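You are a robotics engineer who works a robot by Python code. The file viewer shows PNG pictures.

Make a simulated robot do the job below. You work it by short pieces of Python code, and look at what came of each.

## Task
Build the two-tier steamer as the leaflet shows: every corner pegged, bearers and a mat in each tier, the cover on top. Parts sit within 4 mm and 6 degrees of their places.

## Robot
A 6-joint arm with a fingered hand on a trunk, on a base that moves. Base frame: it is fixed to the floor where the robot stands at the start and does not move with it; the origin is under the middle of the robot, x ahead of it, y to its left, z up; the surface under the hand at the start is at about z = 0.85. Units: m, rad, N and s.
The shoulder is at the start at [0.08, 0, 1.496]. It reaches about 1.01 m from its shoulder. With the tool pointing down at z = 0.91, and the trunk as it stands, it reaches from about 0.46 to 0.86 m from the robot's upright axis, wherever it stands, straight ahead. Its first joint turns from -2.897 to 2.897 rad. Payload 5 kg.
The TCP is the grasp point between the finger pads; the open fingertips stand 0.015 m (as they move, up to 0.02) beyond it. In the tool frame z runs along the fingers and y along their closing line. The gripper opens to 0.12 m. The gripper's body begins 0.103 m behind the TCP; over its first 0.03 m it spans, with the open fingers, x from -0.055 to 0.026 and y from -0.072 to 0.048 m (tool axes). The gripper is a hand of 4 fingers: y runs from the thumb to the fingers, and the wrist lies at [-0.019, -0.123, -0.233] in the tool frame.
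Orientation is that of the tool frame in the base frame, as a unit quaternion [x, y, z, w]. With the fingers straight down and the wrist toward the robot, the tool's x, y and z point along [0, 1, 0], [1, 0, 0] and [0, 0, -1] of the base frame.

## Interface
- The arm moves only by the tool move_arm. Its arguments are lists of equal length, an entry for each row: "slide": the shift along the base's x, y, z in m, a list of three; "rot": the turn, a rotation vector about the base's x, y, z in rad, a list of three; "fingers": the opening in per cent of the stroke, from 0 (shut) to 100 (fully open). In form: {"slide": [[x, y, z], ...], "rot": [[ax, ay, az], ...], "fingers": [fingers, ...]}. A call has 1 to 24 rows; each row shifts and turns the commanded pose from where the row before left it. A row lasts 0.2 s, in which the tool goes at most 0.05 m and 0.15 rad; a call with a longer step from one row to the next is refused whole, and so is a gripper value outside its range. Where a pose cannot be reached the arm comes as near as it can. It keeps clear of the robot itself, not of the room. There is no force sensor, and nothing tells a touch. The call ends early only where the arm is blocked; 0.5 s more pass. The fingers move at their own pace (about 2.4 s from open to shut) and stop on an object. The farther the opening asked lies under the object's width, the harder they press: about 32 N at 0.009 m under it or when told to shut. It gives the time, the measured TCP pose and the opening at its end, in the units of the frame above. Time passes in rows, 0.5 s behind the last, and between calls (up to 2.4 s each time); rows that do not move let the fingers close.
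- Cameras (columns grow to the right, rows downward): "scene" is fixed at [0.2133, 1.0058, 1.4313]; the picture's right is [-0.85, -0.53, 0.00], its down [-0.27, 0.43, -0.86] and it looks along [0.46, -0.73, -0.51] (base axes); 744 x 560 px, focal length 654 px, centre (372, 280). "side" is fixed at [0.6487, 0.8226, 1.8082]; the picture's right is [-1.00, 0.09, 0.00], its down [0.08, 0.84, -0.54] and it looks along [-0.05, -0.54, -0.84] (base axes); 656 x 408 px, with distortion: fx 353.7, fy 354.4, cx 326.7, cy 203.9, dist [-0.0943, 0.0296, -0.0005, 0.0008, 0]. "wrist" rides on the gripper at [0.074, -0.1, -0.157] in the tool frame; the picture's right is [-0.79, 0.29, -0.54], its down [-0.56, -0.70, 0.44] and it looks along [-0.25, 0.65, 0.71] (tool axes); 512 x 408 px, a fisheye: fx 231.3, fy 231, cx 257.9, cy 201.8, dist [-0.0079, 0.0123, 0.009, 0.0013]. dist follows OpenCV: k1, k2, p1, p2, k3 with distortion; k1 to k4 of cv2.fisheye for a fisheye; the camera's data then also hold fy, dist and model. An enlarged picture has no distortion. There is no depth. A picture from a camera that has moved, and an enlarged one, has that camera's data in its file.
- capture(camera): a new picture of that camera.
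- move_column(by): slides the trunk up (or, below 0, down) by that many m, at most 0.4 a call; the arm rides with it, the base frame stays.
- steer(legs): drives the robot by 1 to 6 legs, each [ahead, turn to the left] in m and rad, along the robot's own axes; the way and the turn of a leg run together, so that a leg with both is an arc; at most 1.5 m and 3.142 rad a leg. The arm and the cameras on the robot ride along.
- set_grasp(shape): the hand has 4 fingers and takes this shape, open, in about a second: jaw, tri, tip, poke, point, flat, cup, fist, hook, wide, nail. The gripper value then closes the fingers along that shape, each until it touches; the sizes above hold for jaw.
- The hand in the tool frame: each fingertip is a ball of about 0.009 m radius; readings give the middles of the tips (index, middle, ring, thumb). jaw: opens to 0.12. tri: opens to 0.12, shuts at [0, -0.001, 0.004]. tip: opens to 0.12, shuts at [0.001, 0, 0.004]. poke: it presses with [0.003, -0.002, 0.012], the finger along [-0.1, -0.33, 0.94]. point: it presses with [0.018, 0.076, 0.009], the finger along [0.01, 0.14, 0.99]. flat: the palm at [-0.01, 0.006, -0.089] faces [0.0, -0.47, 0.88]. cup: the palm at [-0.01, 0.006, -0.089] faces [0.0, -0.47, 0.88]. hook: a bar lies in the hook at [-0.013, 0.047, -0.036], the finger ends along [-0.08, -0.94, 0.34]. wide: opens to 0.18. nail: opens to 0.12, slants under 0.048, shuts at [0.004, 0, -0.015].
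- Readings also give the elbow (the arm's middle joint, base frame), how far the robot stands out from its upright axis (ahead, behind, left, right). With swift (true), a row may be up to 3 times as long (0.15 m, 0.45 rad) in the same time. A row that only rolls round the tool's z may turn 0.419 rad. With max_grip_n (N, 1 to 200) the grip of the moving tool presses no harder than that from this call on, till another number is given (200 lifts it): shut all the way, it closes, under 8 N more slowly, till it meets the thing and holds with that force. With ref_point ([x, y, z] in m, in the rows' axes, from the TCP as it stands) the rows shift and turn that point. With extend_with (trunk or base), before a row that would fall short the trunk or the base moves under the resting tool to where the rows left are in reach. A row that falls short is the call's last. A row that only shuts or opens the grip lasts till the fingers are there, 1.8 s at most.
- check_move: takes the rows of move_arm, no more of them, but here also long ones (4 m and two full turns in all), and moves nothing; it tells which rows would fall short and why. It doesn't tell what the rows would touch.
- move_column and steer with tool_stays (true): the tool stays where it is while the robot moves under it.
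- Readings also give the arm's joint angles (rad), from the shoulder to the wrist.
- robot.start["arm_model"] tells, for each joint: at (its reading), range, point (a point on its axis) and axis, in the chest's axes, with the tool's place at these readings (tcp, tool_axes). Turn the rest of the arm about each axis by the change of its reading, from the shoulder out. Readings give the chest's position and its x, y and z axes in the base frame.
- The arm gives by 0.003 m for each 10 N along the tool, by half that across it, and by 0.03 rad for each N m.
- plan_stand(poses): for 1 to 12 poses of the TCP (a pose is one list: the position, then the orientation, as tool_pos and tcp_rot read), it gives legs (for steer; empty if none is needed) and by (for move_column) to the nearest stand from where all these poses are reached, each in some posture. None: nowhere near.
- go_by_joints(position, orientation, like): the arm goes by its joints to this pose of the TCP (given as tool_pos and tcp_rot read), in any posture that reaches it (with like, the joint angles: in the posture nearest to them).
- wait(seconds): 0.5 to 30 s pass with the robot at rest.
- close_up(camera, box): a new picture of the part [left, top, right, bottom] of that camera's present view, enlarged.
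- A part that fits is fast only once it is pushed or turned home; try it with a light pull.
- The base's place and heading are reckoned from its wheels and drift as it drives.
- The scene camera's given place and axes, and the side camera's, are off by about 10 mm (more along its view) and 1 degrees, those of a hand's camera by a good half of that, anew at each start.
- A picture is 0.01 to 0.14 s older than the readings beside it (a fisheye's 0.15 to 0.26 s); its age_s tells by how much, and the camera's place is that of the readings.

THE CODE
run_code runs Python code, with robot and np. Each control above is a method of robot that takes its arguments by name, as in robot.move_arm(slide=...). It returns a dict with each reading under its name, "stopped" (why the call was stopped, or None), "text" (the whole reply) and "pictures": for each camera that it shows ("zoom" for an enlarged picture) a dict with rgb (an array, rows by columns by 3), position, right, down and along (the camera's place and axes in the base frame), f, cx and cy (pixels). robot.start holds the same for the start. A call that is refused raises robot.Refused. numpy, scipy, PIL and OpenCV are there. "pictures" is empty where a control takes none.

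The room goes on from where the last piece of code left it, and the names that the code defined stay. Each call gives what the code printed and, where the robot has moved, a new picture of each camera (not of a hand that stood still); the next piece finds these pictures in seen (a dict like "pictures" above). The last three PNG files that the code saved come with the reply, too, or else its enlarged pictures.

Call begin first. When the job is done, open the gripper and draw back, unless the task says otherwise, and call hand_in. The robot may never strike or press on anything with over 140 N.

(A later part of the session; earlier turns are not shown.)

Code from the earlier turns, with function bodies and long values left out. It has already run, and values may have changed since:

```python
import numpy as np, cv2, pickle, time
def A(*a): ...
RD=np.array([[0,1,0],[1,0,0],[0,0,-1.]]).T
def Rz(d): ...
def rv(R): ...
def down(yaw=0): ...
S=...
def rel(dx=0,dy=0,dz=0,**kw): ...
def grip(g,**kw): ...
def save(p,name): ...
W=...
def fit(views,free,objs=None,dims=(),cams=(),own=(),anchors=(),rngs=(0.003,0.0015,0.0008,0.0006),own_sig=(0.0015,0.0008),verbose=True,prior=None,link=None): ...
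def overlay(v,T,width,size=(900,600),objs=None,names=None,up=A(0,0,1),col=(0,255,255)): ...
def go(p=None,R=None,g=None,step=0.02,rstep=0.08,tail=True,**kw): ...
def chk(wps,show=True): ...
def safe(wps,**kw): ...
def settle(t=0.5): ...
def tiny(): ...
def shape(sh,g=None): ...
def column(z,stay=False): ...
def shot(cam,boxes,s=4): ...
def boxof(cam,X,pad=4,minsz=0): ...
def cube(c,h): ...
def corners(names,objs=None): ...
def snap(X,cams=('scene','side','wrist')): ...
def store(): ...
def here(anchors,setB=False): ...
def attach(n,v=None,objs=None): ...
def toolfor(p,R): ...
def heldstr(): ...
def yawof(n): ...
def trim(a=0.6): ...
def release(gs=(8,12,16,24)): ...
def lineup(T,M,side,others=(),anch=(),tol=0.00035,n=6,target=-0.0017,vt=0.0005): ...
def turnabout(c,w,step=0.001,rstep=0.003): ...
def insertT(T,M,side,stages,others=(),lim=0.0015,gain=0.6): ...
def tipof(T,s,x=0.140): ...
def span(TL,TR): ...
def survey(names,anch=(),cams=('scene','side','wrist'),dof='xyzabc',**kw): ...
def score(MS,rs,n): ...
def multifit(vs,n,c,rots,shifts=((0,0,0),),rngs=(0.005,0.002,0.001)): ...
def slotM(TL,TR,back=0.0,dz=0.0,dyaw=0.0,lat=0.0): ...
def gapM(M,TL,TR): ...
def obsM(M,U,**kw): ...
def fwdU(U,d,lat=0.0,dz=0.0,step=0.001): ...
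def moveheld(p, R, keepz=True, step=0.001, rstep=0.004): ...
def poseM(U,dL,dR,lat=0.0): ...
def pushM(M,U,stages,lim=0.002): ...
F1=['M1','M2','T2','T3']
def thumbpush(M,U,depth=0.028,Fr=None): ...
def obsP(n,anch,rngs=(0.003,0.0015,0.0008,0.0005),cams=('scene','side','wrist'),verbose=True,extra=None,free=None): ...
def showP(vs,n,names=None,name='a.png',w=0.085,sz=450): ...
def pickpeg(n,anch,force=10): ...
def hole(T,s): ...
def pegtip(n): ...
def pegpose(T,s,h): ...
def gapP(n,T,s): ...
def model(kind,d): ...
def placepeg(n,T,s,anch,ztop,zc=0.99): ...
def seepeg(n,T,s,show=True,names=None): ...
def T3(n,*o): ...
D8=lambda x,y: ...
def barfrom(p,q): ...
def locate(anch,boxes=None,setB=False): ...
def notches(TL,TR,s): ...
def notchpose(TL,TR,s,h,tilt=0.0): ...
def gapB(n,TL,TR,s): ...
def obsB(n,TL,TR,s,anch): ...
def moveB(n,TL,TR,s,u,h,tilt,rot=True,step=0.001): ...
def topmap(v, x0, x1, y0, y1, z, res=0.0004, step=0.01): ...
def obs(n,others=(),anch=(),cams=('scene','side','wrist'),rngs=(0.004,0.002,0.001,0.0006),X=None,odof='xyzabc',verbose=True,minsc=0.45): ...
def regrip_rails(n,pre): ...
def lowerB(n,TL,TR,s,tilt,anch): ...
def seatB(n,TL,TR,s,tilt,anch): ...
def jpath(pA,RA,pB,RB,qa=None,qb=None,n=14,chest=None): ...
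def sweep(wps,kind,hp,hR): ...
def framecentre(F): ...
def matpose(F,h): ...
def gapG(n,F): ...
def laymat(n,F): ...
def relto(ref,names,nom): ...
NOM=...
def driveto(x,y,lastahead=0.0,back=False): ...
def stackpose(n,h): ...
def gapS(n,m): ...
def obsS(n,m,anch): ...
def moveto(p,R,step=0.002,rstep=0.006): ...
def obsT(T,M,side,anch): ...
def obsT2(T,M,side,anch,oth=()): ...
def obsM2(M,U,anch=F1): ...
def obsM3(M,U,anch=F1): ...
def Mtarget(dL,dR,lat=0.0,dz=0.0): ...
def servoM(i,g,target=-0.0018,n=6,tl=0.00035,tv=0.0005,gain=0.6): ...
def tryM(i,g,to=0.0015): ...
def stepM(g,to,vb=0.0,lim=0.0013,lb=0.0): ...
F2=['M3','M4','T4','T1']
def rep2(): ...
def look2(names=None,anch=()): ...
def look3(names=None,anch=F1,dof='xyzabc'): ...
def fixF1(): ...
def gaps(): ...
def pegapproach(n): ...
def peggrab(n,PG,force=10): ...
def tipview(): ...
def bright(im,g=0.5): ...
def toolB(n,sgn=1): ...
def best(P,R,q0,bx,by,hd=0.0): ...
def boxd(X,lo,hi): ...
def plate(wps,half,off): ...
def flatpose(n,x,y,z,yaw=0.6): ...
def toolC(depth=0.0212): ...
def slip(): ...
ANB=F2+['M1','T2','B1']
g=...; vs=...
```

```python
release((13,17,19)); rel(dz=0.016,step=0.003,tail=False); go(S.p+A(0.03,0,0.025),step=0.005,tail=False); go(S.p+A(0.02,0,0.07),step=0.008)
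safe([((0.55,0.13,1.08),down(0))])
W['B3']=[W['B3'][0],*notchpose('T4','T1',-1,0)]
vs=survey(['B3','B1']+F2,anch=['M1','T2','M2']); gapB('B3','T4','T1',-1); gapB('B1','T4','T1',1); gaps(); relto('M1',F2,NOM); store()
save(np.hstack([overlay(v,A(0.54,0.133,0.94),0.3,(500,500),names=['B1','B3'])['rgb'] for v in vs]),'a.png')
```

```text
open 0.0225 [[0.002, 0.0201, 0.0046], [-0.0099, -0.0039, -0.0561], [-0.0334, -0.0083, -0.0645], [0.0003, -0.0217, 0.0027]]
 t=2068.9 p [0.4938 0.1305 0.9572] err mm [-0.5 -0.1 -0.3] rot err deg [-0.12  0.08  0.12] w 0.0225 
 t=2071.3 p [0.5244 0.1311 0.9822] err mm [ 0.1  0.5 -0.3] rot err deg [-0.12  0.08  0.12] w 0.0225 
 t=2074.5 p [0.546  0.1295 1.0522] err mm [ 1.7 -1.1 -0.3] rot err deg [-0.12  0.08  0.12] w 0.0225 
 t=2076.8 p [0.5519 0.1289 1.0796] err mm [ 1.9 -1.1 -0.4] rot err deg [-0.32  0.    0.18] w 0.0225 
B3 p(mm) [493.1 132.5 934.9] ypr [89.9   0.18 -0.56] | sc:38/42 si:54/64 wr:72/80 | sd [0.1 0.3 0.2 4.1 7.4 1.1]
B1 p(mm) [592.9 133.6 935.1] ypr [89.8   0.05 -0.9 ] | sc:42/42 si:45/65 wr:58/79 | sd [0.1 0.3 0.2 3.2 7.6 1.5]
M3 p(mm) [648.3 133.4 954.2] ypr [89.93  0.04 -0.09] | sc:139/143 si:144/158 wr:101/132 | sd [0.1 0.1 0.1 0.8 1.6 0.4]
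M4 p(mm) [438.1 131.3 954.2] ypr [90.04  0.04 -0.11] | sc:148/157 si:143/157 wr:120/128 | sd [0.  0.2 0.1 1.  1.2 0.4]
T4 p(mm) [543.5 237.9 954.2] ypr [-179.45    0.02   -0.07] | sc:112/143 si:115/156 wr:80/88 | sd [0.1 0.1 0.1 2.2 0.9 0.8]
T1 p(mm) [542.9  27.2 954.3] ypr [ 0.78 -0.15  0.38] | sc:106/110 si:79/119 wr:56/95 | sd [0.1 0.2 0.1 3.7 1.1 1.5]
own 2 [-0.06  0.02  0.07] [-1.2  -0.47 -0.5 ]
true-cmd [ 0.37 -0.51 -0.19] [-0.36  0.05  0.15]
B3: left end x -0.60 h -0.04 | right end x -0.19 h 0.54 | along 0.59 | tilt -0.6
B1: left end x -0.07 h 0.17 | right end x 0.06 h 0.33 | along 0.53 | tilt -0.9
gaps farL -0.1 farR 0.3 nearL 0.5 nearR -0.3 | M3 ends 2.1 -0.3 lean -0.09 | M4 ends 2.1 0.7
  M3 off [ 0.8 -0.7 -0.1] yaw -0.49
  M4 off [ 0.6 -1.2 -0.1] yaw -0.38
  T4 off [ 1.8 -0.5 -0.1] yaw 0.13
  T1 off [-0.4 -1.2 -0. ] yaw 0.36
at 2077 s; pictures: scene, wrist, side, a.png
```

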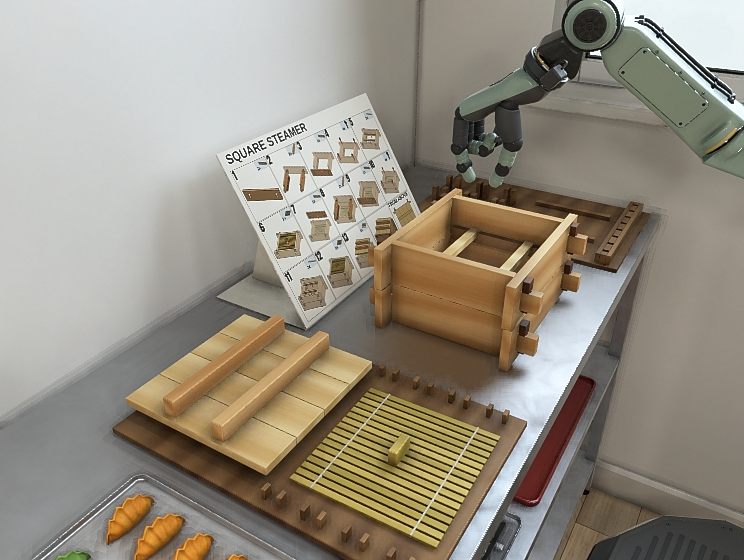

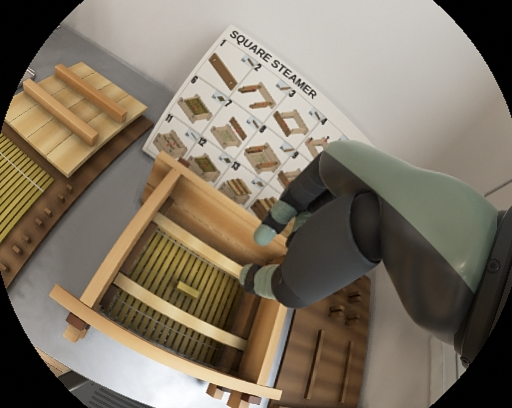

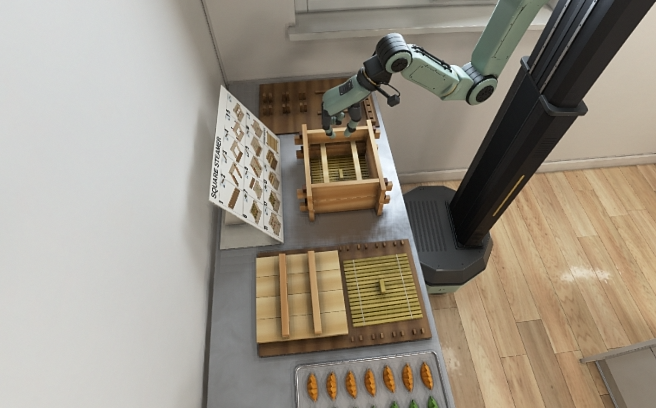

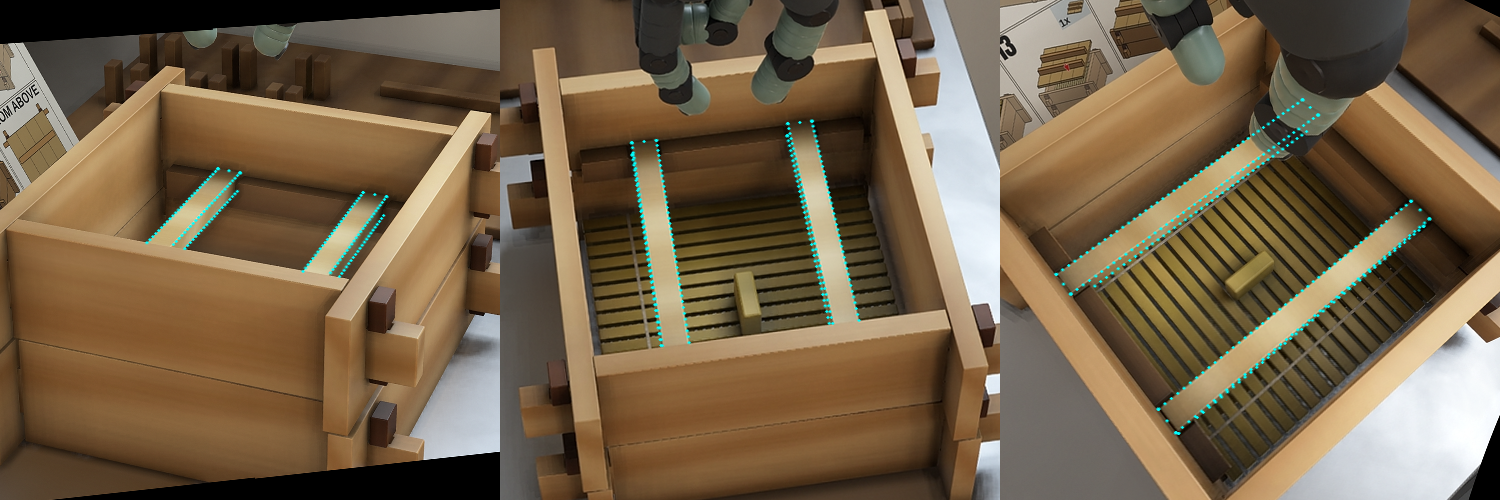

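```python
def offs():
    k,p,R=W['M1']; Rb=Rz(yawof('M1')%180-90); o={n:np.round((Rb.T@(W[n][1]-p)-A(*NOM[n]))[:2]*1000,1) for n in F2}; print({k:tuple(map(float,v)) for k,v in o.items()}); return o
def look4(): 
    settle(); vs=snap(corners(F2+['M1','T2','M2']),('scene','side','wrist')); fit(vs,{n:'xyc' for n in F2},anchors=['M1','T2','M2','T3'],own=[2],own_sig=(0.004,0.003),verbose=False,rngs=(0.003,0.0015,0.0008,0.0006)); return offs()
def nudge(cp,nrm,done,nmax=8,first=0.003):
    grip(40,quiet=True); r=settle(); it=A(*r['fingertips'][0]); Rt=down(0.4); nrm=A(*nrm)
    tp=cp+nrm*(0.009+0.0055)-Rt@it
    safe([(tp+A(0,0,0.05),Rt)],step=0.012); here(F2); go(tp,step=0.004,quiet=True); here(F2); go(tp-nrm*first,step=0.001,tail=False,quiet=True)
    for i in range(nmax):
        o=look4()
        if done(o): break
        go(S.p-nrm*0.0008,step=0.0008,tail=False,quiet=True)
    go(S.p+nrm*0.006,step=0.002,tail=False,quiet=True); rel(dz=0.06,step=0.008); return look4()
for n in F2: W[n]=[W[n][0],A(W[n][1][0],W[n][1][1],0.9543),Rz(yawof(n))]
k,p,R=W['M3']; Rb=Rz(yawof('M3')%180-90)
o=nudge(p+Rb@A(0.007,0.131,0.035-0.012),(1,0,0),lambda o:o['T4'][0]<0.7); gaps(); tiny()
```

```text
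t=2083.0 p [0.6374 0.2636 1.031 ] err mm [ 0.6 -0.4 -1.2] rot err deg [ 0.24  0.08 -0.22] w 0.0457 
true-cmd [-0.16 -0.81 -1.19] [ 0.21  0.07 -0.3 ]
true-cmd [-1.25  1.3   0.42] [-0.02  0.05 -0.04]
{'M3': (0.8, -0.5), 'M4': (0.6, -1.0), 'T4': (1.7, -0.5), 'T1': (-0.4, -1.3)}
{'M3': (0.8, -0.5), 'M4': (0.6, -1.0), 'T4': (1.7, -0.5), 'T1': (-0.4, -1.3)}
{'M3': (0.8, -0.5), 'M4': (0.6, -1.0), 'T4': (1.7, -0.5), 'T1': (-0.4, -1.3)}
{'M3': (0.8, -0.5), 'M4': (0.6, -1.0), 'T4': (1.7, -0.5), 'T1': (-0.4, -1.4)}
{'M3': (0.8, -0.5), 'M4': (0.6, -1.0), 'T4': (1.7, -0.5), 'T1': (-0.4, -1.3)}
{'M3': (0.8, -0.5), 'M4': (0.6, -1.0), 'T4': (1.7, -0.5), 'T1': (-0.4, -1.3)}
{'M3': (0.7, -0.4), 'M4': (0.6, -1.0), 'T4': (1.5, -0.5), 'T1': (-0.4, -1.3)}
{'M3': (0.6, -0.5), 'M4': (0.5, -1.0), 'T4': (1.3, -0.5), 'T1': (-0.4, -1.3)}
 t=2103.5 p [0.6352 0.2649 1.0429] err mm [1.7 0.9 0.7] rot err deg [ 0.06 -0.04  0.12] w 0.047 
{'M3': (0.4, -0.6), 'M4': (0.3, -0.9), 'T4': (0.7, -0.4), 'T1': (-0.3, -1.3)}
gaps farL -0.0 farR 0.5 nearL 0.0 nearR -0.2 | M3 ends 0.8 0.1 lean 0.00 | M4 ends 1.3 0.7
at 2105 s; pictures: scene, wrist, side, t.png
```

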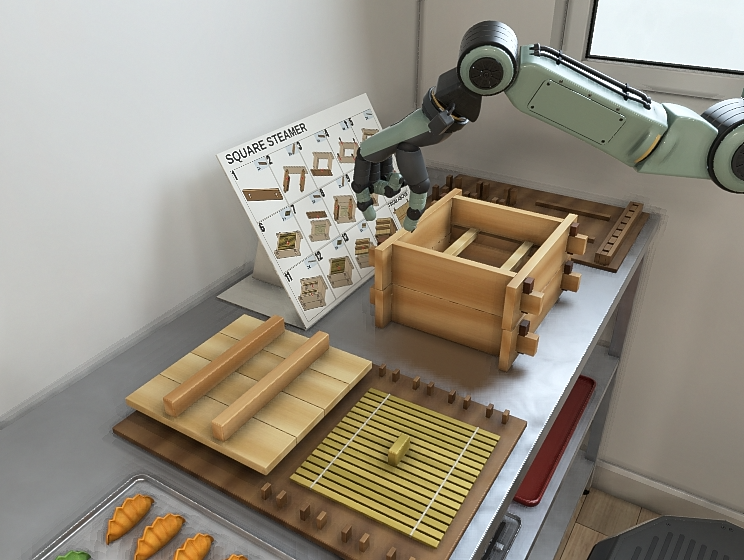

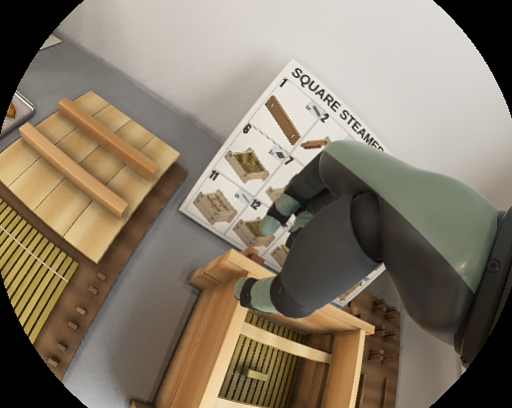

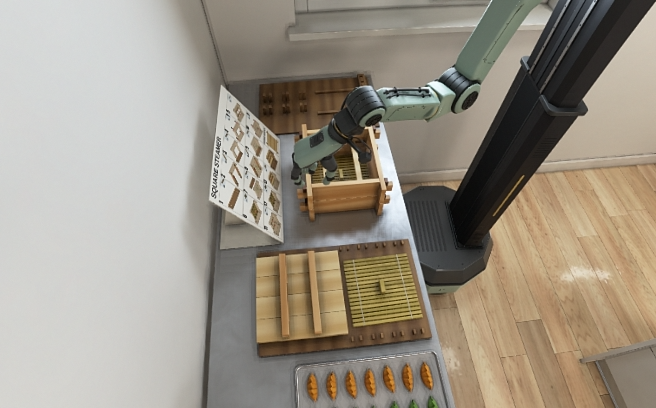

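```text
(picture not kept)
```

```python
safe([((0.53,0.42,1.05),down(0))]); shape('tri',22)
RG=Rz((yawof('G2')+45)%90-45)@RD
safe([(W['G2'][1]+A(0,0,0.06),RG)],step=0.012)
vs=survey(['G2'],anch=['C','T4','T2','M4','M2'],dof='xyc')
RG=Rz((yawof('G2')+45)%90-45)@RD; PG=W['G2'][1]+A(0.0008,0,0.0190)
go(PG+A(0,0,0.012),RG,step=0.003,rstep=0.01); here(['G2','C']); go(PG,RG,step=0.002); here(['G2','C']); print(S.p-PG)
if np.abs(S.p-PG).max()>0.0015: go(PG,RG,step=0.001,tail=False)
grip(0,max_grip_n=20,quiet=True); r=settle(); print(r['grip_width'],r['fingertips']); attach('G2')
rel(dz=0.02,step=0.002,tail=False); rel(dz=0.04,step=0.008)
vs=obs('G2',anch=['C','T4','T2','M4','M2'],minsc=0.3); tiny()
```

```text
t=2108.0 p [0.5309 0.4202 1.0521] err mm [0.9 0.2 2.1] rot err deg [0.24 0.08 0.18] w 0.047 
tri 0.0272
 t=2116.2 p [0.4713 0.5135 0.9222] err mm [0.5 1.2 0.8] rot err deg [-0.24 -0.08  0.17] w 0.0273 
G2 p(mm) [470.7 512.3 861.4] ypr [-178.14   -0.07   -0.12] | sc:110/172 si:95/155 wr:107/154 | sd [0.1 0.1 0.9]
own 2 [-0.07  0.01 -0.13] [-1.38 -0.32 -1.08]
true-cmd [0.25 0.29 0.5 ] [-0.27  0.02  0.11]
 t=2119.8 p [0.4721 0.5129 0.8916] err mm [ 0.6  0.6 -0.8] rot err deg [ 0.16 -0.16  0.35] w 0.0273 
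true-cmd [ 0.24  0.13 -1.47] [ 0.15 -0.15  0.32]
 t=2122.0 p [0.4733 0.5112 0.8814] err mm [ 1.9 -1.1  1. ] rot err deg [ 0.08 -0.08 -0.22] w 0.0273 
true-cmd [-0.31 -0.34  1.33] [ 0.07 -0.14 -0.18]
[-0.0003 -0.0003  0.0013]
0.008 [[0.0108, 0.0108, 0.0046], [-0.0108, 0.0106, 0.0042], [-0.0334, -0.0079, -0.0759], [0.0006, -0.0143, 0.0033]]
 t=2127.2 p [0.4726 0.513  0.9012] err mm [ 1.4  1.1 -0.5] rot err deg [ 0.01  0.06 -0.04] w 0.0078 
 t=2129.9 p [0.4735 0.5117 0.9417] err mm [ 2.4 -0.3  0. ] rot err deg [ 0.18  0.06 -0.04] w 0.0078 
G2 p(mm) [470.1 513.1 921.8] ypr [-177.48   -1.17    0.17] | sc:108/164 si:86/138 wr:88/149 | sd [0.1 0.1 0.1 1.2 1.5 0.9]
own 2 [ 0.06 -0.05  0.13] [-1.77 -0.66 -0.31]
G2 in tool [ 0.3 -1.8 19.9], rot [ 1.28 -0.33 -0.84] | true-cmd [0.75 0.87 0.02] [ 0.09  0.03 -0.  ]
at 2130 s; pictures: scene, wrist, side, t.png
```

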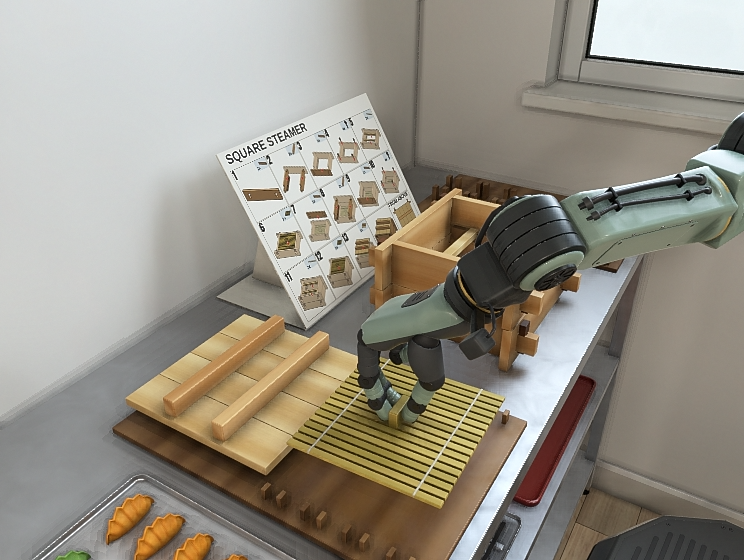

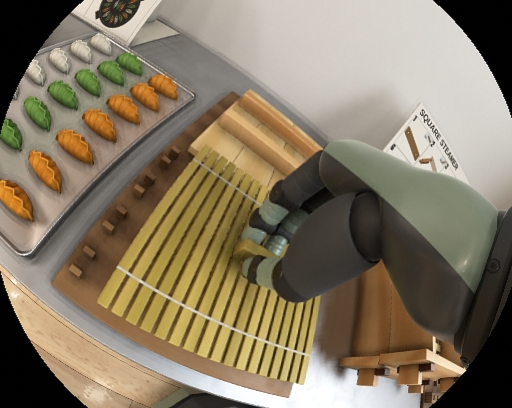

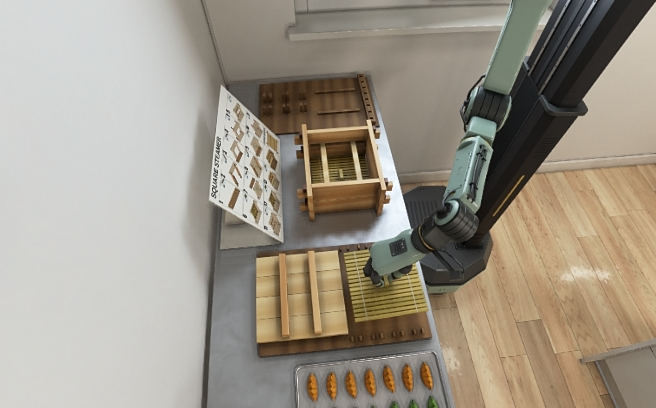

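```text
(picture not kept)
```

```python
tp,tR=toolfor(*matpose(F2,0.08)); print(tp)
wps=[((0.48,0.50,1.05),S.R),((tp[0],tp[1]+0.05,1.055),tR),(tp,tR)]
assert chk(wps+[(tp-A(0,0,0.08),tR)]); safe(wps,step=0.012)
vs=obs('G2',anch=F2,verbose=False,minsc=0.3); d=gapG('G2',F2); trim(0.8)
go(*toolfor(*matpose(F2,0.06)),step=0.003,rstep=0.005)
vs=obs('G2',anch=F2,verbose=False,minsc=0.3); d=gapG('G2',F2); print(heldstr())
tiny()
```

```text
[0.5441 0.1321 1.0436]
every row is in reach
 t=2140.8 p [0.5458 0.1319 1.0438] err mm [ 1.6 -0.2  0.2] rot err deg [-0.02  0.14 -0.01] w 0.0078 
G2 off [-0.5  1.3 80.6] yaw -0.72 up [0.2  0.26]
 t=2143.6 p [0.5449 0.1331 1.0245] err mm [0.6 1.3 0.7] rot err deg [-0.38  0.21 -0.23] w 0.0077 
G2 off [ 0.1 -0.3 60.4] yaw -0.22 up [0.23 0.61]
G2 in tool [ 0.5 -1.9 19.5], rot [ 1.2  -1.05 -0.14]
at 2144 s; pictures: scene, wrist, side, t.png
```

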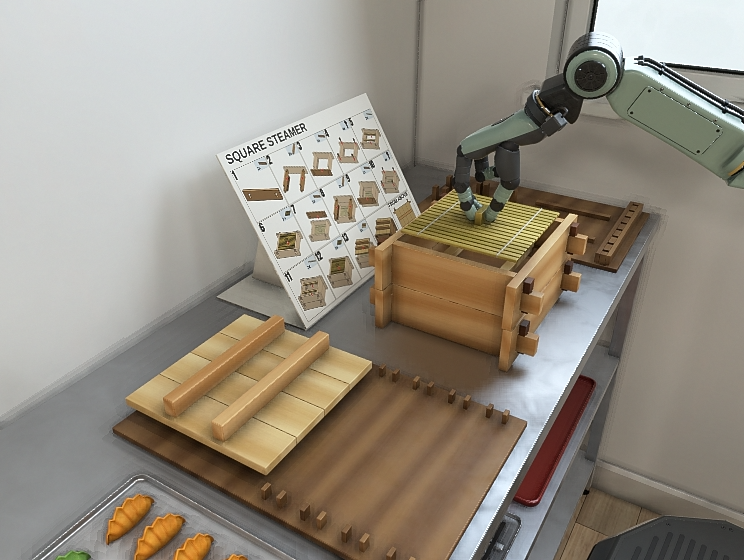

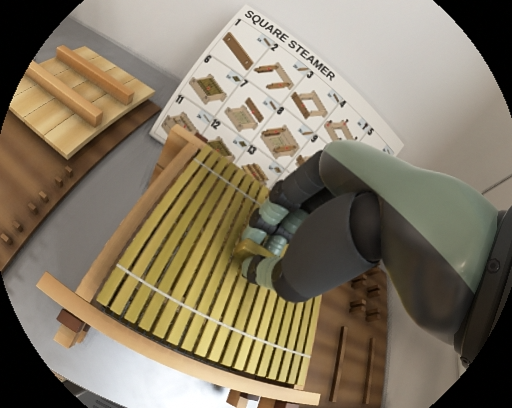

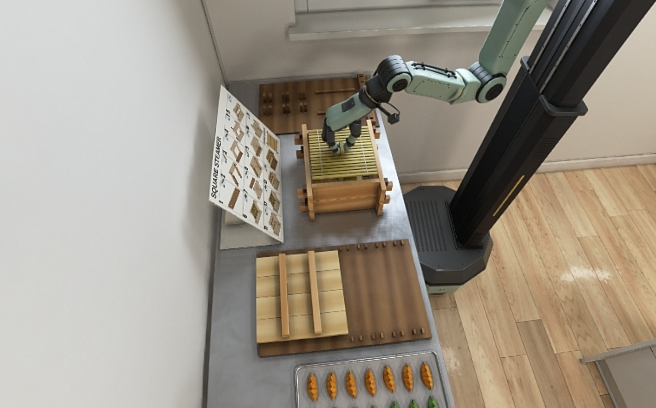

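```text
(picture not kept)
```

```python
laymat('G2',F2)
vs=survey(['G2'],anch=F2); gapG('G2',F2); store()
save(np.hstack([overlay(v,A(0.543,0.133,0.945),0.3,(500,500),names=['G2'])['rgb'] for v in vs]),'a.png')
```

```text
t=2145.6 p [0.5442 0.1324 1.013 ] err mm [-0.1  0.6 -2.3] rot err deg [ 0.31 -0.35  0.25] w 0.0077 
G2 off [-0.4 -0.1 50.2] yaw 0.27 up [-0.17 -0.57]
multifit 0.47
G2 p(mm) [544.5 131.  948.1] ypr [-179.36   -0.69    0.21] | sc:35/44 si:51/91 wr:87/142 | sd [0.1 0.1 0.2 3.  2.3 1.3]
own 2 [0.01 0.03 0.03] [-1.9   0.25 -0.24]
G2 off [ 1.7 -1.6  4.4] yaw 0.25 up [0.69 0.21]
 t=2153.2 p [0.5437 0.1338 0.9638] err mm [ 0.5  1.9 -0.3] rot err deg [ 0.09  0.26 -0.08] w 0.0063 
G2 off [-1.8  0.7  0. ] yaw 0.26 up [-0.14  0.01]
open 0.0244 [[0.0116, 0.0218, 0.0053], [-0.0114, 0.0221, 0.0051], [-0.0321, -0.0073, -0.0664], [-0.0001, -0.0234, 0.0029]]
 t=2158.4 p [0.5437 0.1332 0.9837] err mm [ 0.5  1.3 -0.4] rot err deg [ 0.01  0.19 -0.24] w 0.0244 
 t=2160.8 p [0.5444 0.1343 1.0441] err mm [ 1.2  2.4 -0. ] rot err deg [ 0.01  0.19 -0.24] w 0.0244 
G2 p(mm) [541.1 133.2 943.9] ypr [-179.23   -0.12   -0.15] | sc:58/71 si:50/114 wr:91/148 | sd [0.1 0.1 0.2 2.2 1.8 1.3]
own 2 [ 0.03 -0.07 -0.04] [-1.31 -0.18  0.09]
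true-cmd [-1.14  0.36 -0.27] [ 0.08  0.17 -0.24]
G2 off [-1.7  0.6  0.2] yaw 0.38 up [ 0.12 -0.14]
at 2161 s; pictures: scene, wrist, side, a.png
```

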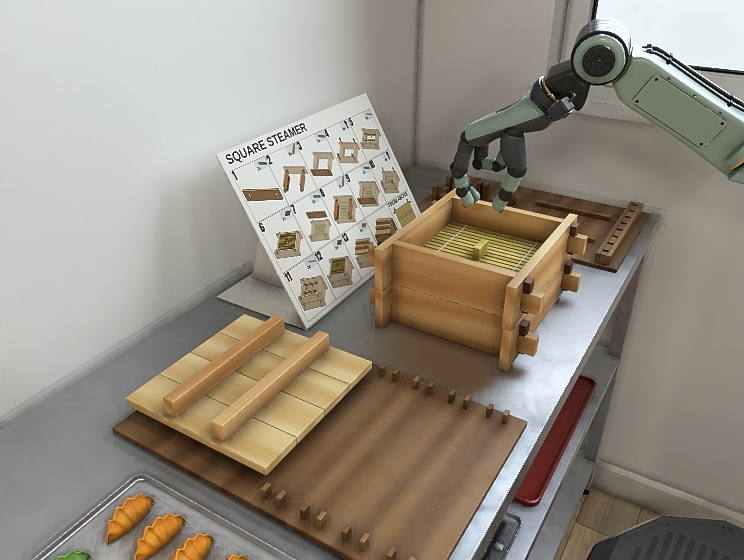

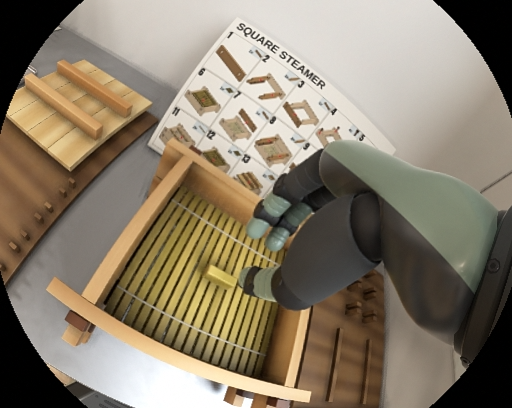

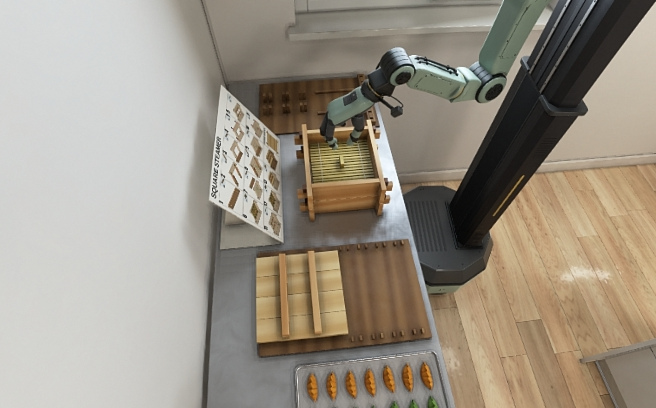

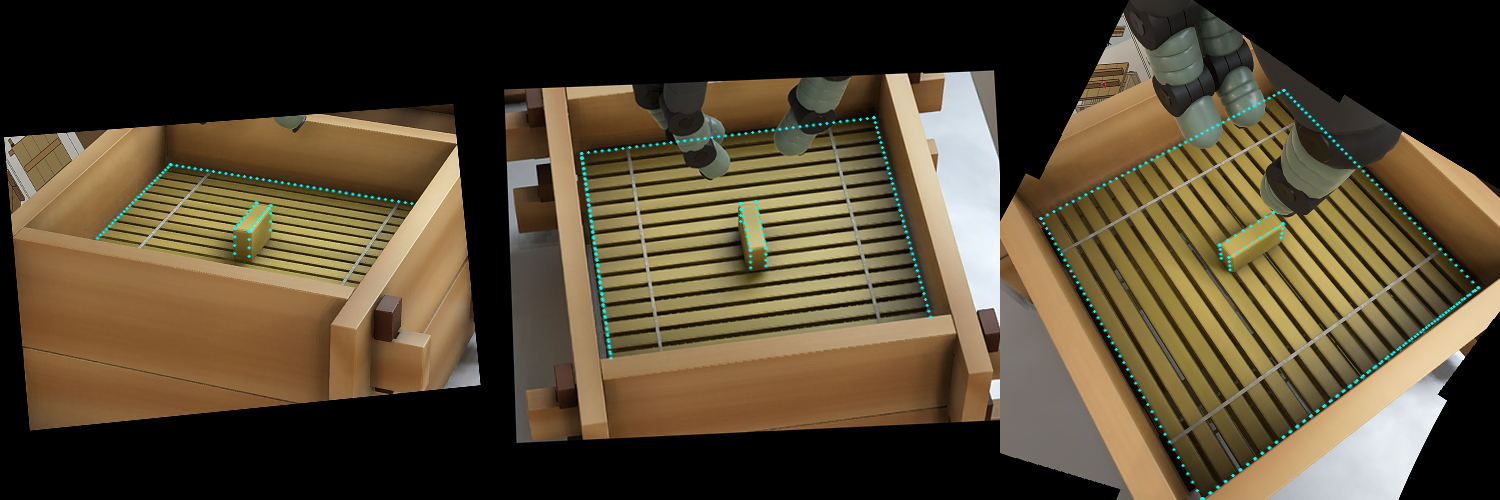

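```python
safe([((0.60,0.10,1.12),down(0))])
settle(); vv=shot('wrist',[[120,20,250,150],[210,20,340,150],[120,110,250,240],[210,110,340,240]],5)
X=A(0.785,0.09,0.925)
save(overlay(vv,X,0.36,(1400,800),names=[])['rgb'],'a.png')
```

```text
t=2164.1 p [0.6026 0.1    1.1213] err mm [2.6 0.  1.3] rot err deg [ 0.16 -0.    0.18] w 0.0244
at 2165 s; pictures: scene, wrist, side, a.png
```

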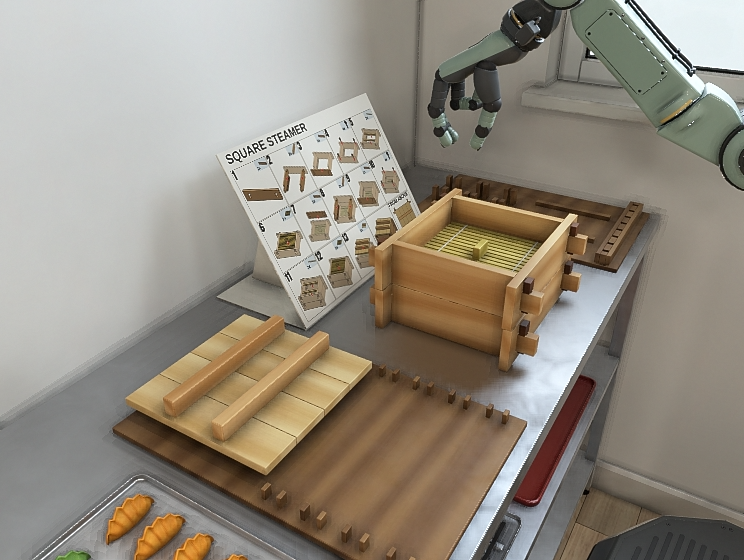

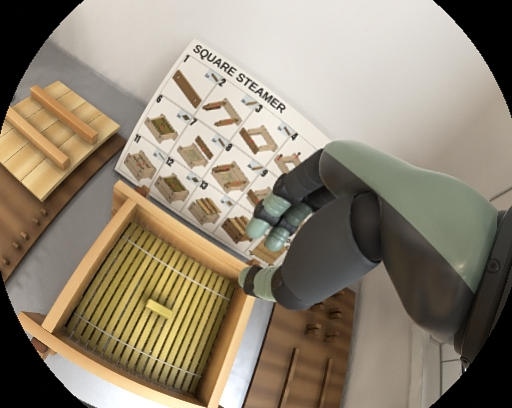

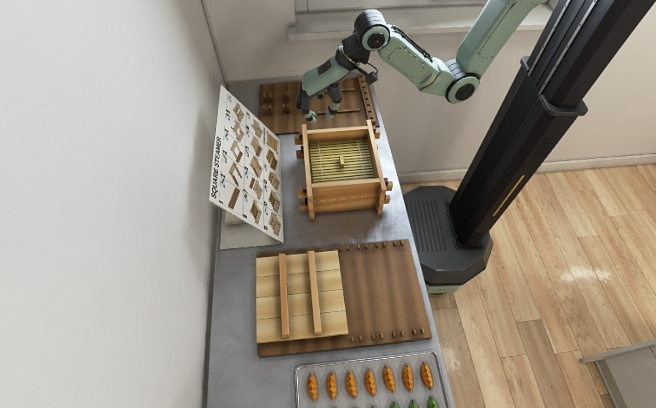

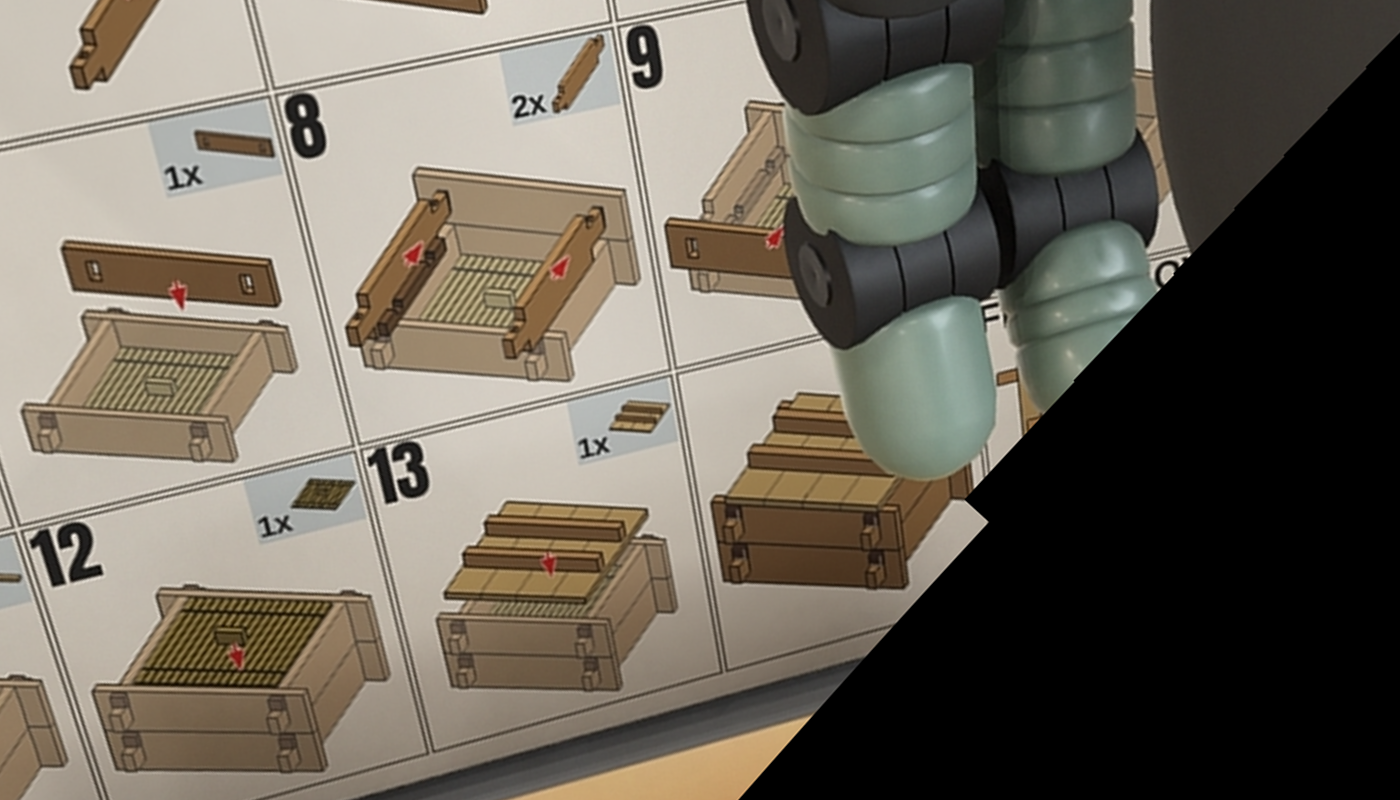

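```python
safe([((0.56,0.40,1.10),down(0))])
o=look4()
PH={'P0':('T3',-1),'P1':('T2',-1),'P2':('T3',1),'P3':('T2',1),'P4':('T1',-1),'P5':('T4',-1),'P6':('T1',1),'P7':('T4',1)}
for n,(T,s) in PH.items(): W[n]=['P',*pegpose(T,s,-0.036)]
safe([((0.62,0.50,1.05),down(0))])
rows=[]
for cam in ('scene','side'):
    ims=[]
    for a,b in (('P0','P4'),('P1','P5'),('P2','P6'),('P3','P7')):
        c=(W[a][1]+W[b][1])/2-A(0,0,0.015); v=shot(cam,[boxof(cam,cube(c,(0.035,0.035,0.075)),3,minsz=60)],6)
        ims.append(bright(overlay(v,c,0.10,(360,520),names=[a,b])['rgb'],0.7))
    rows.append(np.hstack(ims))
save(np.vstack(rows),'a.png')
```

```text
t=2169.4 p [0.5629 0.402  1.1015] err mm [2.9 2.  1.5] rot err deg [-0.   -0.16  0.1 ] w 0.0244 
{'M3': (0.4, -0.6), 'M4': (0.3, -1.0), 'T4': (0.6, -0.4), 'T1': (-0.2, -1.3)}
 t=2173.1 p [0.6221 0.5012 1.0501] err mm [2.1 1.2 0.1] rot err deg [-0.   -0.16  0.1 ] w 0.0244
at 2173 s; pictures: scene, wrist, side, a.png
```

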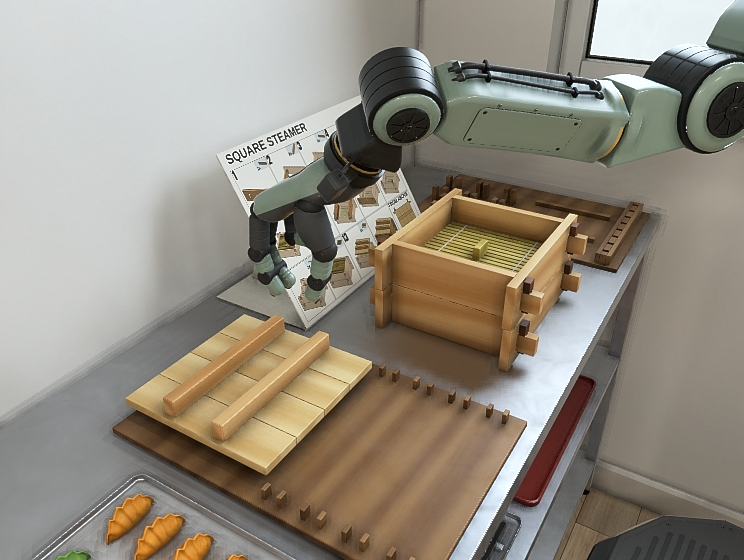

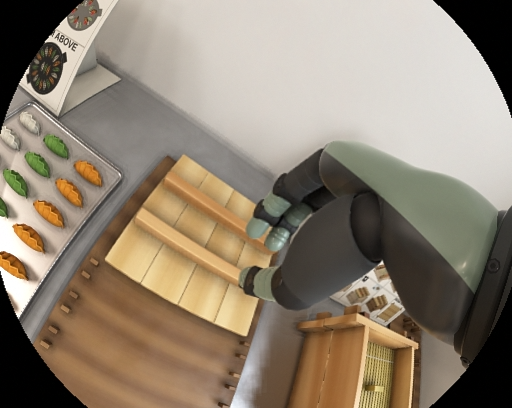

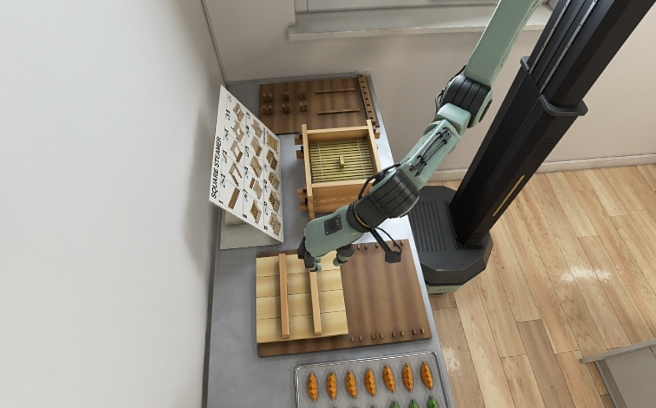

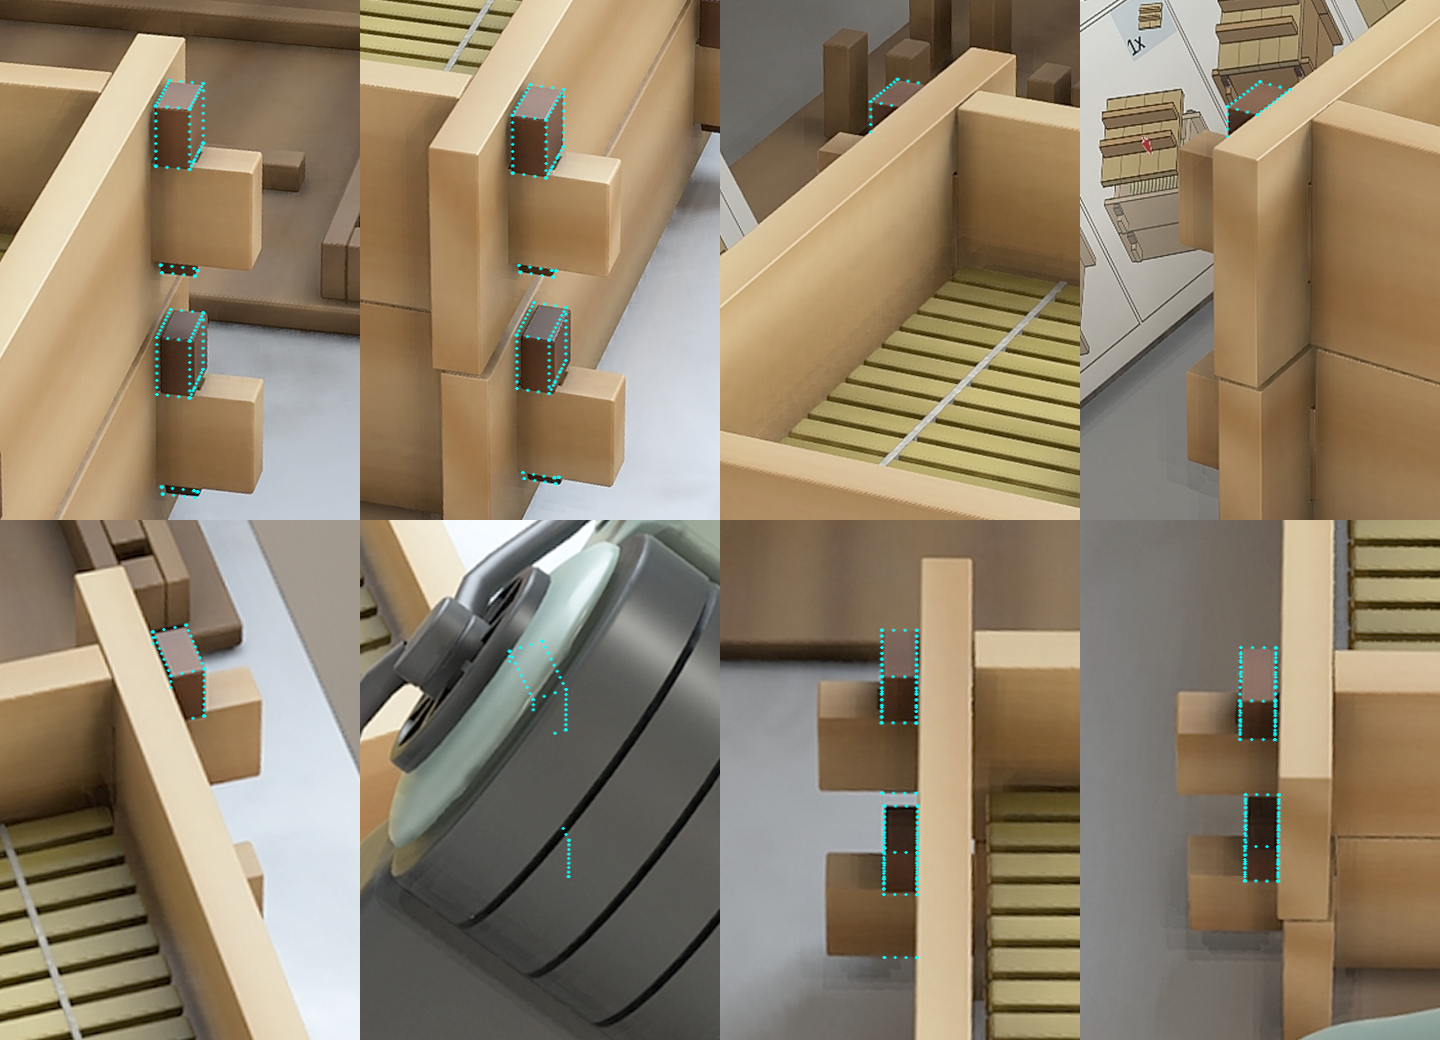

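```python
column(1.39,stay=True); grip(95,quiet=True)
RG=Rz((yawof('C')+45)%90-45)@RD; AC=['T4','M3','M1','T2']
safe([(W['C'][1]+A(0,0,0.075),RG)],step=0.01)
vs=survey(['C'],anch=AC,dof='xyc')
RG=Rz((yawof('C')+45)%90-45)@RD; PG=W['C'][1]+A(0.0,0,0.0218)
go(PG+A(0,0,0.012),RG,step=0.003,rstep=0.01); here(['C']); go(PG,RG,step=0.002); here(['C']); print(S.p-PG)
if np.abs(S.p-PG).max()>0.0015: go(PG,RG,step=0.001,tail=False)
grip(0,max_grip_n=30,quiet=True); r=settle(1.0); print(r['grip_width'],r['fingertips']); attach('C')
rel(dz=0.012,step=0.002); settle(1.5)
vs=obs('C',anch=AC,minsc=0.25); tiny()
```

```text
column 1.393 t=2176.0 p [0.622  0.5017 1.0501] err mm [2.  1.7 0.1] rot err deg [ 0.08 -0.24  0.1 ] w 0.0244 
 t=2181.8 p [0.6972 0.516  0.9549] err mm [ 1.9  1.1 -1.4] rot err deg [ 0.08 -0.08 -0.05] w 0.1129 
C p(mm) [695.3 514.9 881.3] ypr [-179.28   -0.06   -0.06] | sc:266/303 si:118/216 wr:145/239 | sd [0.  0.1 0.6]
own 2 [-0.12 -0.    0.06] [-1.14 -0.91  0.08]
true-cmd [ 0.63  2.47 -0.72] [-0.15  0.02 -0.07]
 t=2185.9 p [0.6945 0.5134 0.915 ] err mm [-0.8 -1.5 -0.1] rot err deg [ 0.   -0.    0.43] w 0.1129 
true-cmd [-1.08 -1.06 -0.  ] [-0.21  0.04  0.45]
 t=2188.5 p [0.6982 0.5154 0.9032] err mm [2.9 0.6 0.1] rot err deg [ 0.24 -0.24  0.11] w 0.1129 
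true-cmd [ 0.55 -0.06 -0.12] [-0.01 -0.33 -0.05]
[ 0.0005 -0.0001 -0.0001]
0.0907 [[0.0111, 0.056, 0.0054], [-0.0113, 0.0561, 0.0055], [-0.0336, -0.0073, -0.0767], [-0.001, -0.0537, 0.0041]]
 t=2193.4 p [0.6974 0.5165 0.9146] err mm [ 1.5  1.7 -0.4] rot err deg [ 0.01  0.   -0.01] w 0.0907 
C p(mm) [697.9 516.6 893.4] ypr [-179.64    0.03    0.07] | sc:255/308 si:102/213 wr:149/237 | sd [0.1 0.1 0.1 0.8 0.8 0.6]
own 2 [-0.05  0.03 -0.11] [-1.24 -0.34 -1.  ]
C in tool [ 0.4  1.1 21.7], rot [ 0.28 -0.14  0.36] | true-cmd [0.79 1.37 0.13] [0.09 0.02 0.04]
at 2195 s; pictures: scene, wrist, side, t.png
```

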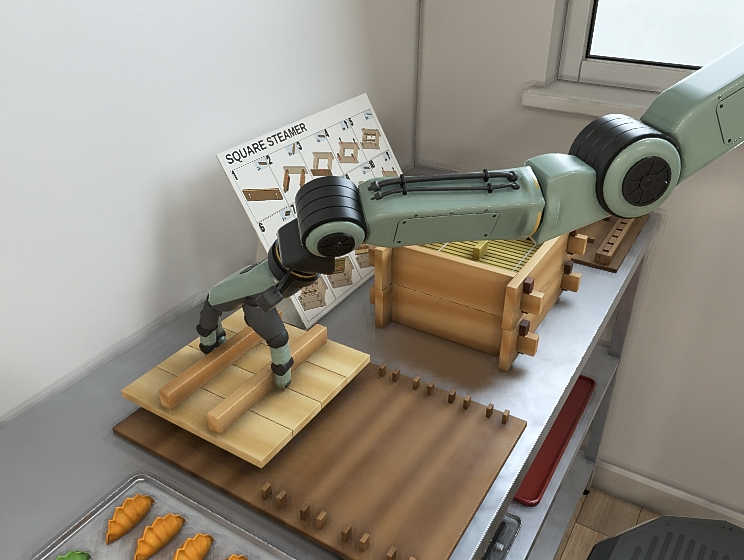

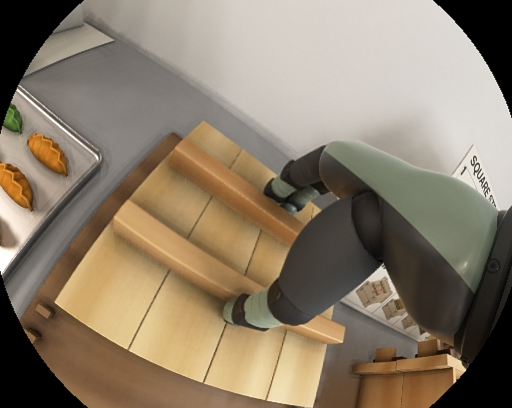

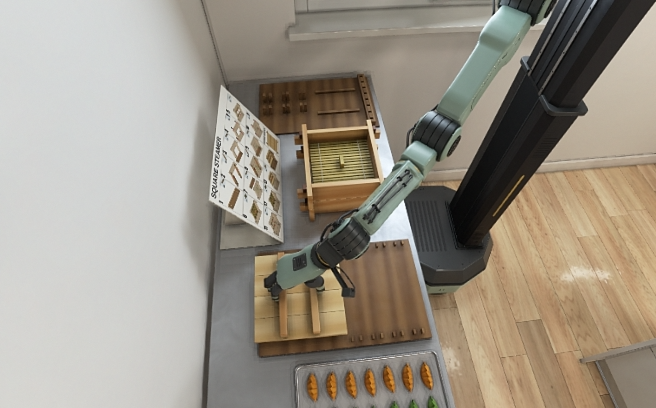

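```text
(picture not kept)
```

```python
def covpose(h):
    c2,y2=framecentre(F2); c1,y1=framecentre(F1); c=(c1+c2)/2
    return flatpose('C',c[0],c[1],0.9893+0.006+h,yaw=(y1+y2)/2)
def gapC():
    p,R=covpose(0); k,q,Q=W['C']; print('cover off',np.round((q-p)*1000,1),'rot',np.round(np.degrees(rv(Q@R.T)),2)); return q-p
print(framecentre(F1),framecentre(F2))
safe([((0.69,0.515,1.0),S.R),((0.62,0.50,1.06),S.R)],step=0.01)
column(1.55,stay=True)
tp,tR=toolfor(*covpose(0.025))
wps=[((0.56,0.36,1.07),tR),((tp[0],tp[1],1.07),tR),(tp,tR)]
assert chk(wps+[(tp-A(0,0,0.025),tR)]); safe(wps,step=0.012)
ALL=F1+F2
vs=obs('C',anch=ALL,minsc=0.25); gapC(); tiny()
```

```text
(array([0.542 , 0.1333, 0.8843]), np.float64(0.4400000000000084)) (array([0.5428, 0.1325, 0.9543]), np.float64(0.3983432941402256))
 t=2200.4 p [0.6233 0.4986 1.0598] err mm [ 3.3 -1.4 -0.2] rot err deg [ 0.01  0.   -0.01] w 0.0907 
column 1.549 t=2203.3 p [0.6231 0.4996 1.0596] err mm [ 3.1 -0.4 -0.4] rot err deg [ 0.01  0.   -0.01] w 0.0904 
every row is in reach
 t=2212.3 p [0.5427 0.1301 1.042 ] err mm [ 1.5 -2.3 -0. ] rot err deg [ 0.02 -0.04 -0.11] w 0.0911 
C p(mm) [ 543.6  129.9 1020.2] ypr [-179.39   -0.23   -0.2 ] | sc:223/300 si:162/293 wr:146/237 | sd [0.1 0.1 0.1 0.5 0.7 0.5]
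own 2 [-0.04 -0.05  0.1 ] [-1.87  0.13  0.37]
C in tool [ 0.1  0.9 22.1], rot [0.58 0.14 0.08] | true-cmd [ 1.43 -2.56  0.31] [-0.08 -0.07 -0.09]
cover off [ 1.2 -3.  24.9] rot [0.19 0.23 0.19]
at 2213 s; pictures: scene, wrist, side, t.png
```

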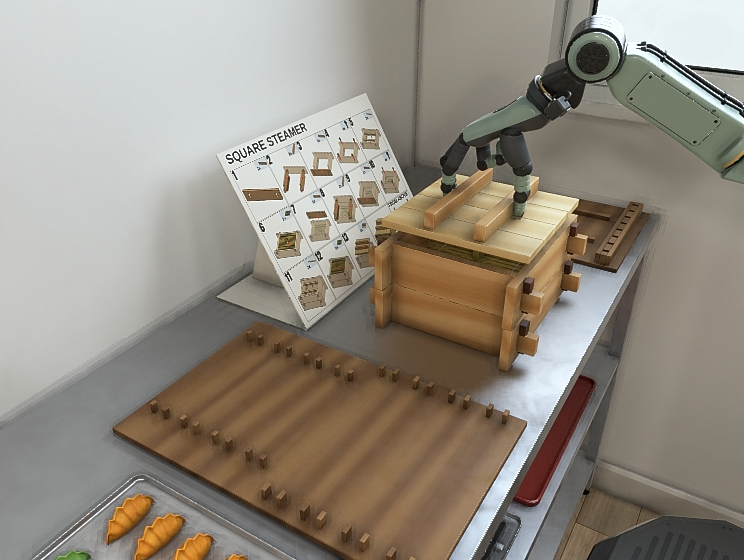

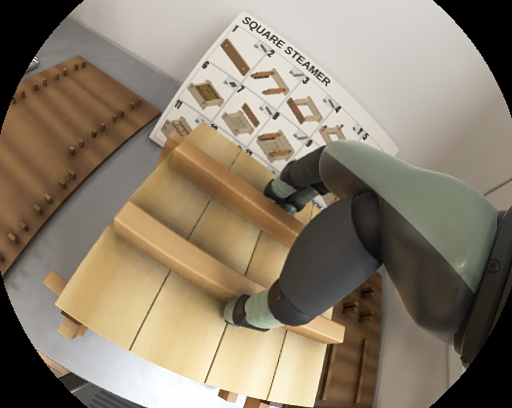

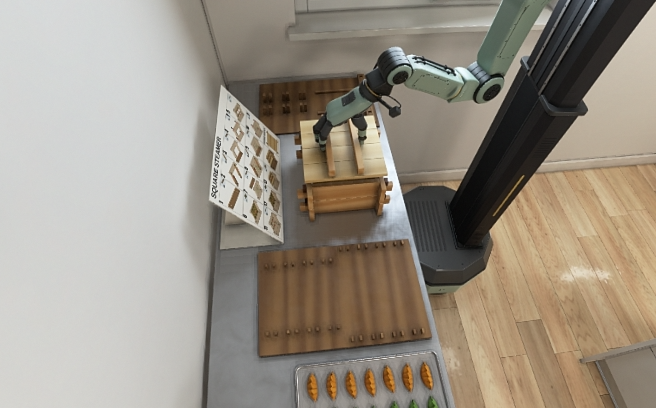

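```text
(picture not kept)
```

```python
p,R=covpose(0.004); go(S.p+p-W['C'][1],step=0.002,tail=False,quiet=True)
for i in range(4):
    vs=obs('C',anch=ALL,minsc=0.25,verbose=False); d=gapC()
    if max(abs(d[0]),abs(d[1]))<0.0007 and d[2]<0.0035: break
    go(S.p+A(-0.7*d[0],-0.7*d[1],0.7*(0.0025-d[2])),step=0.001,tail=False,quiet=True)
go(S.p+A(-0.4*d[0],-0.4*d[1],-d[2]-0.0003),step=0.001,tail=False,quiet=True)
vs=obs('C',anch=ALL,minsc=0.25,verbose=False); d=gapC(); print(S.dev[0]*1000); tiny()
```

```text
cover off [0.9 0.2 4. ] rot [0.21 0.24 0.19]
cover off [-0.2  0.7  2.6] rot [0.21 0.25 0.19]
cover off [-0.4  0.2  0.2] rot [0.08 0.12 0.22]
[ 1.5351 -1.84    0.3498]
at 2219 s; pictures: scene, wrist, side, t.png
```

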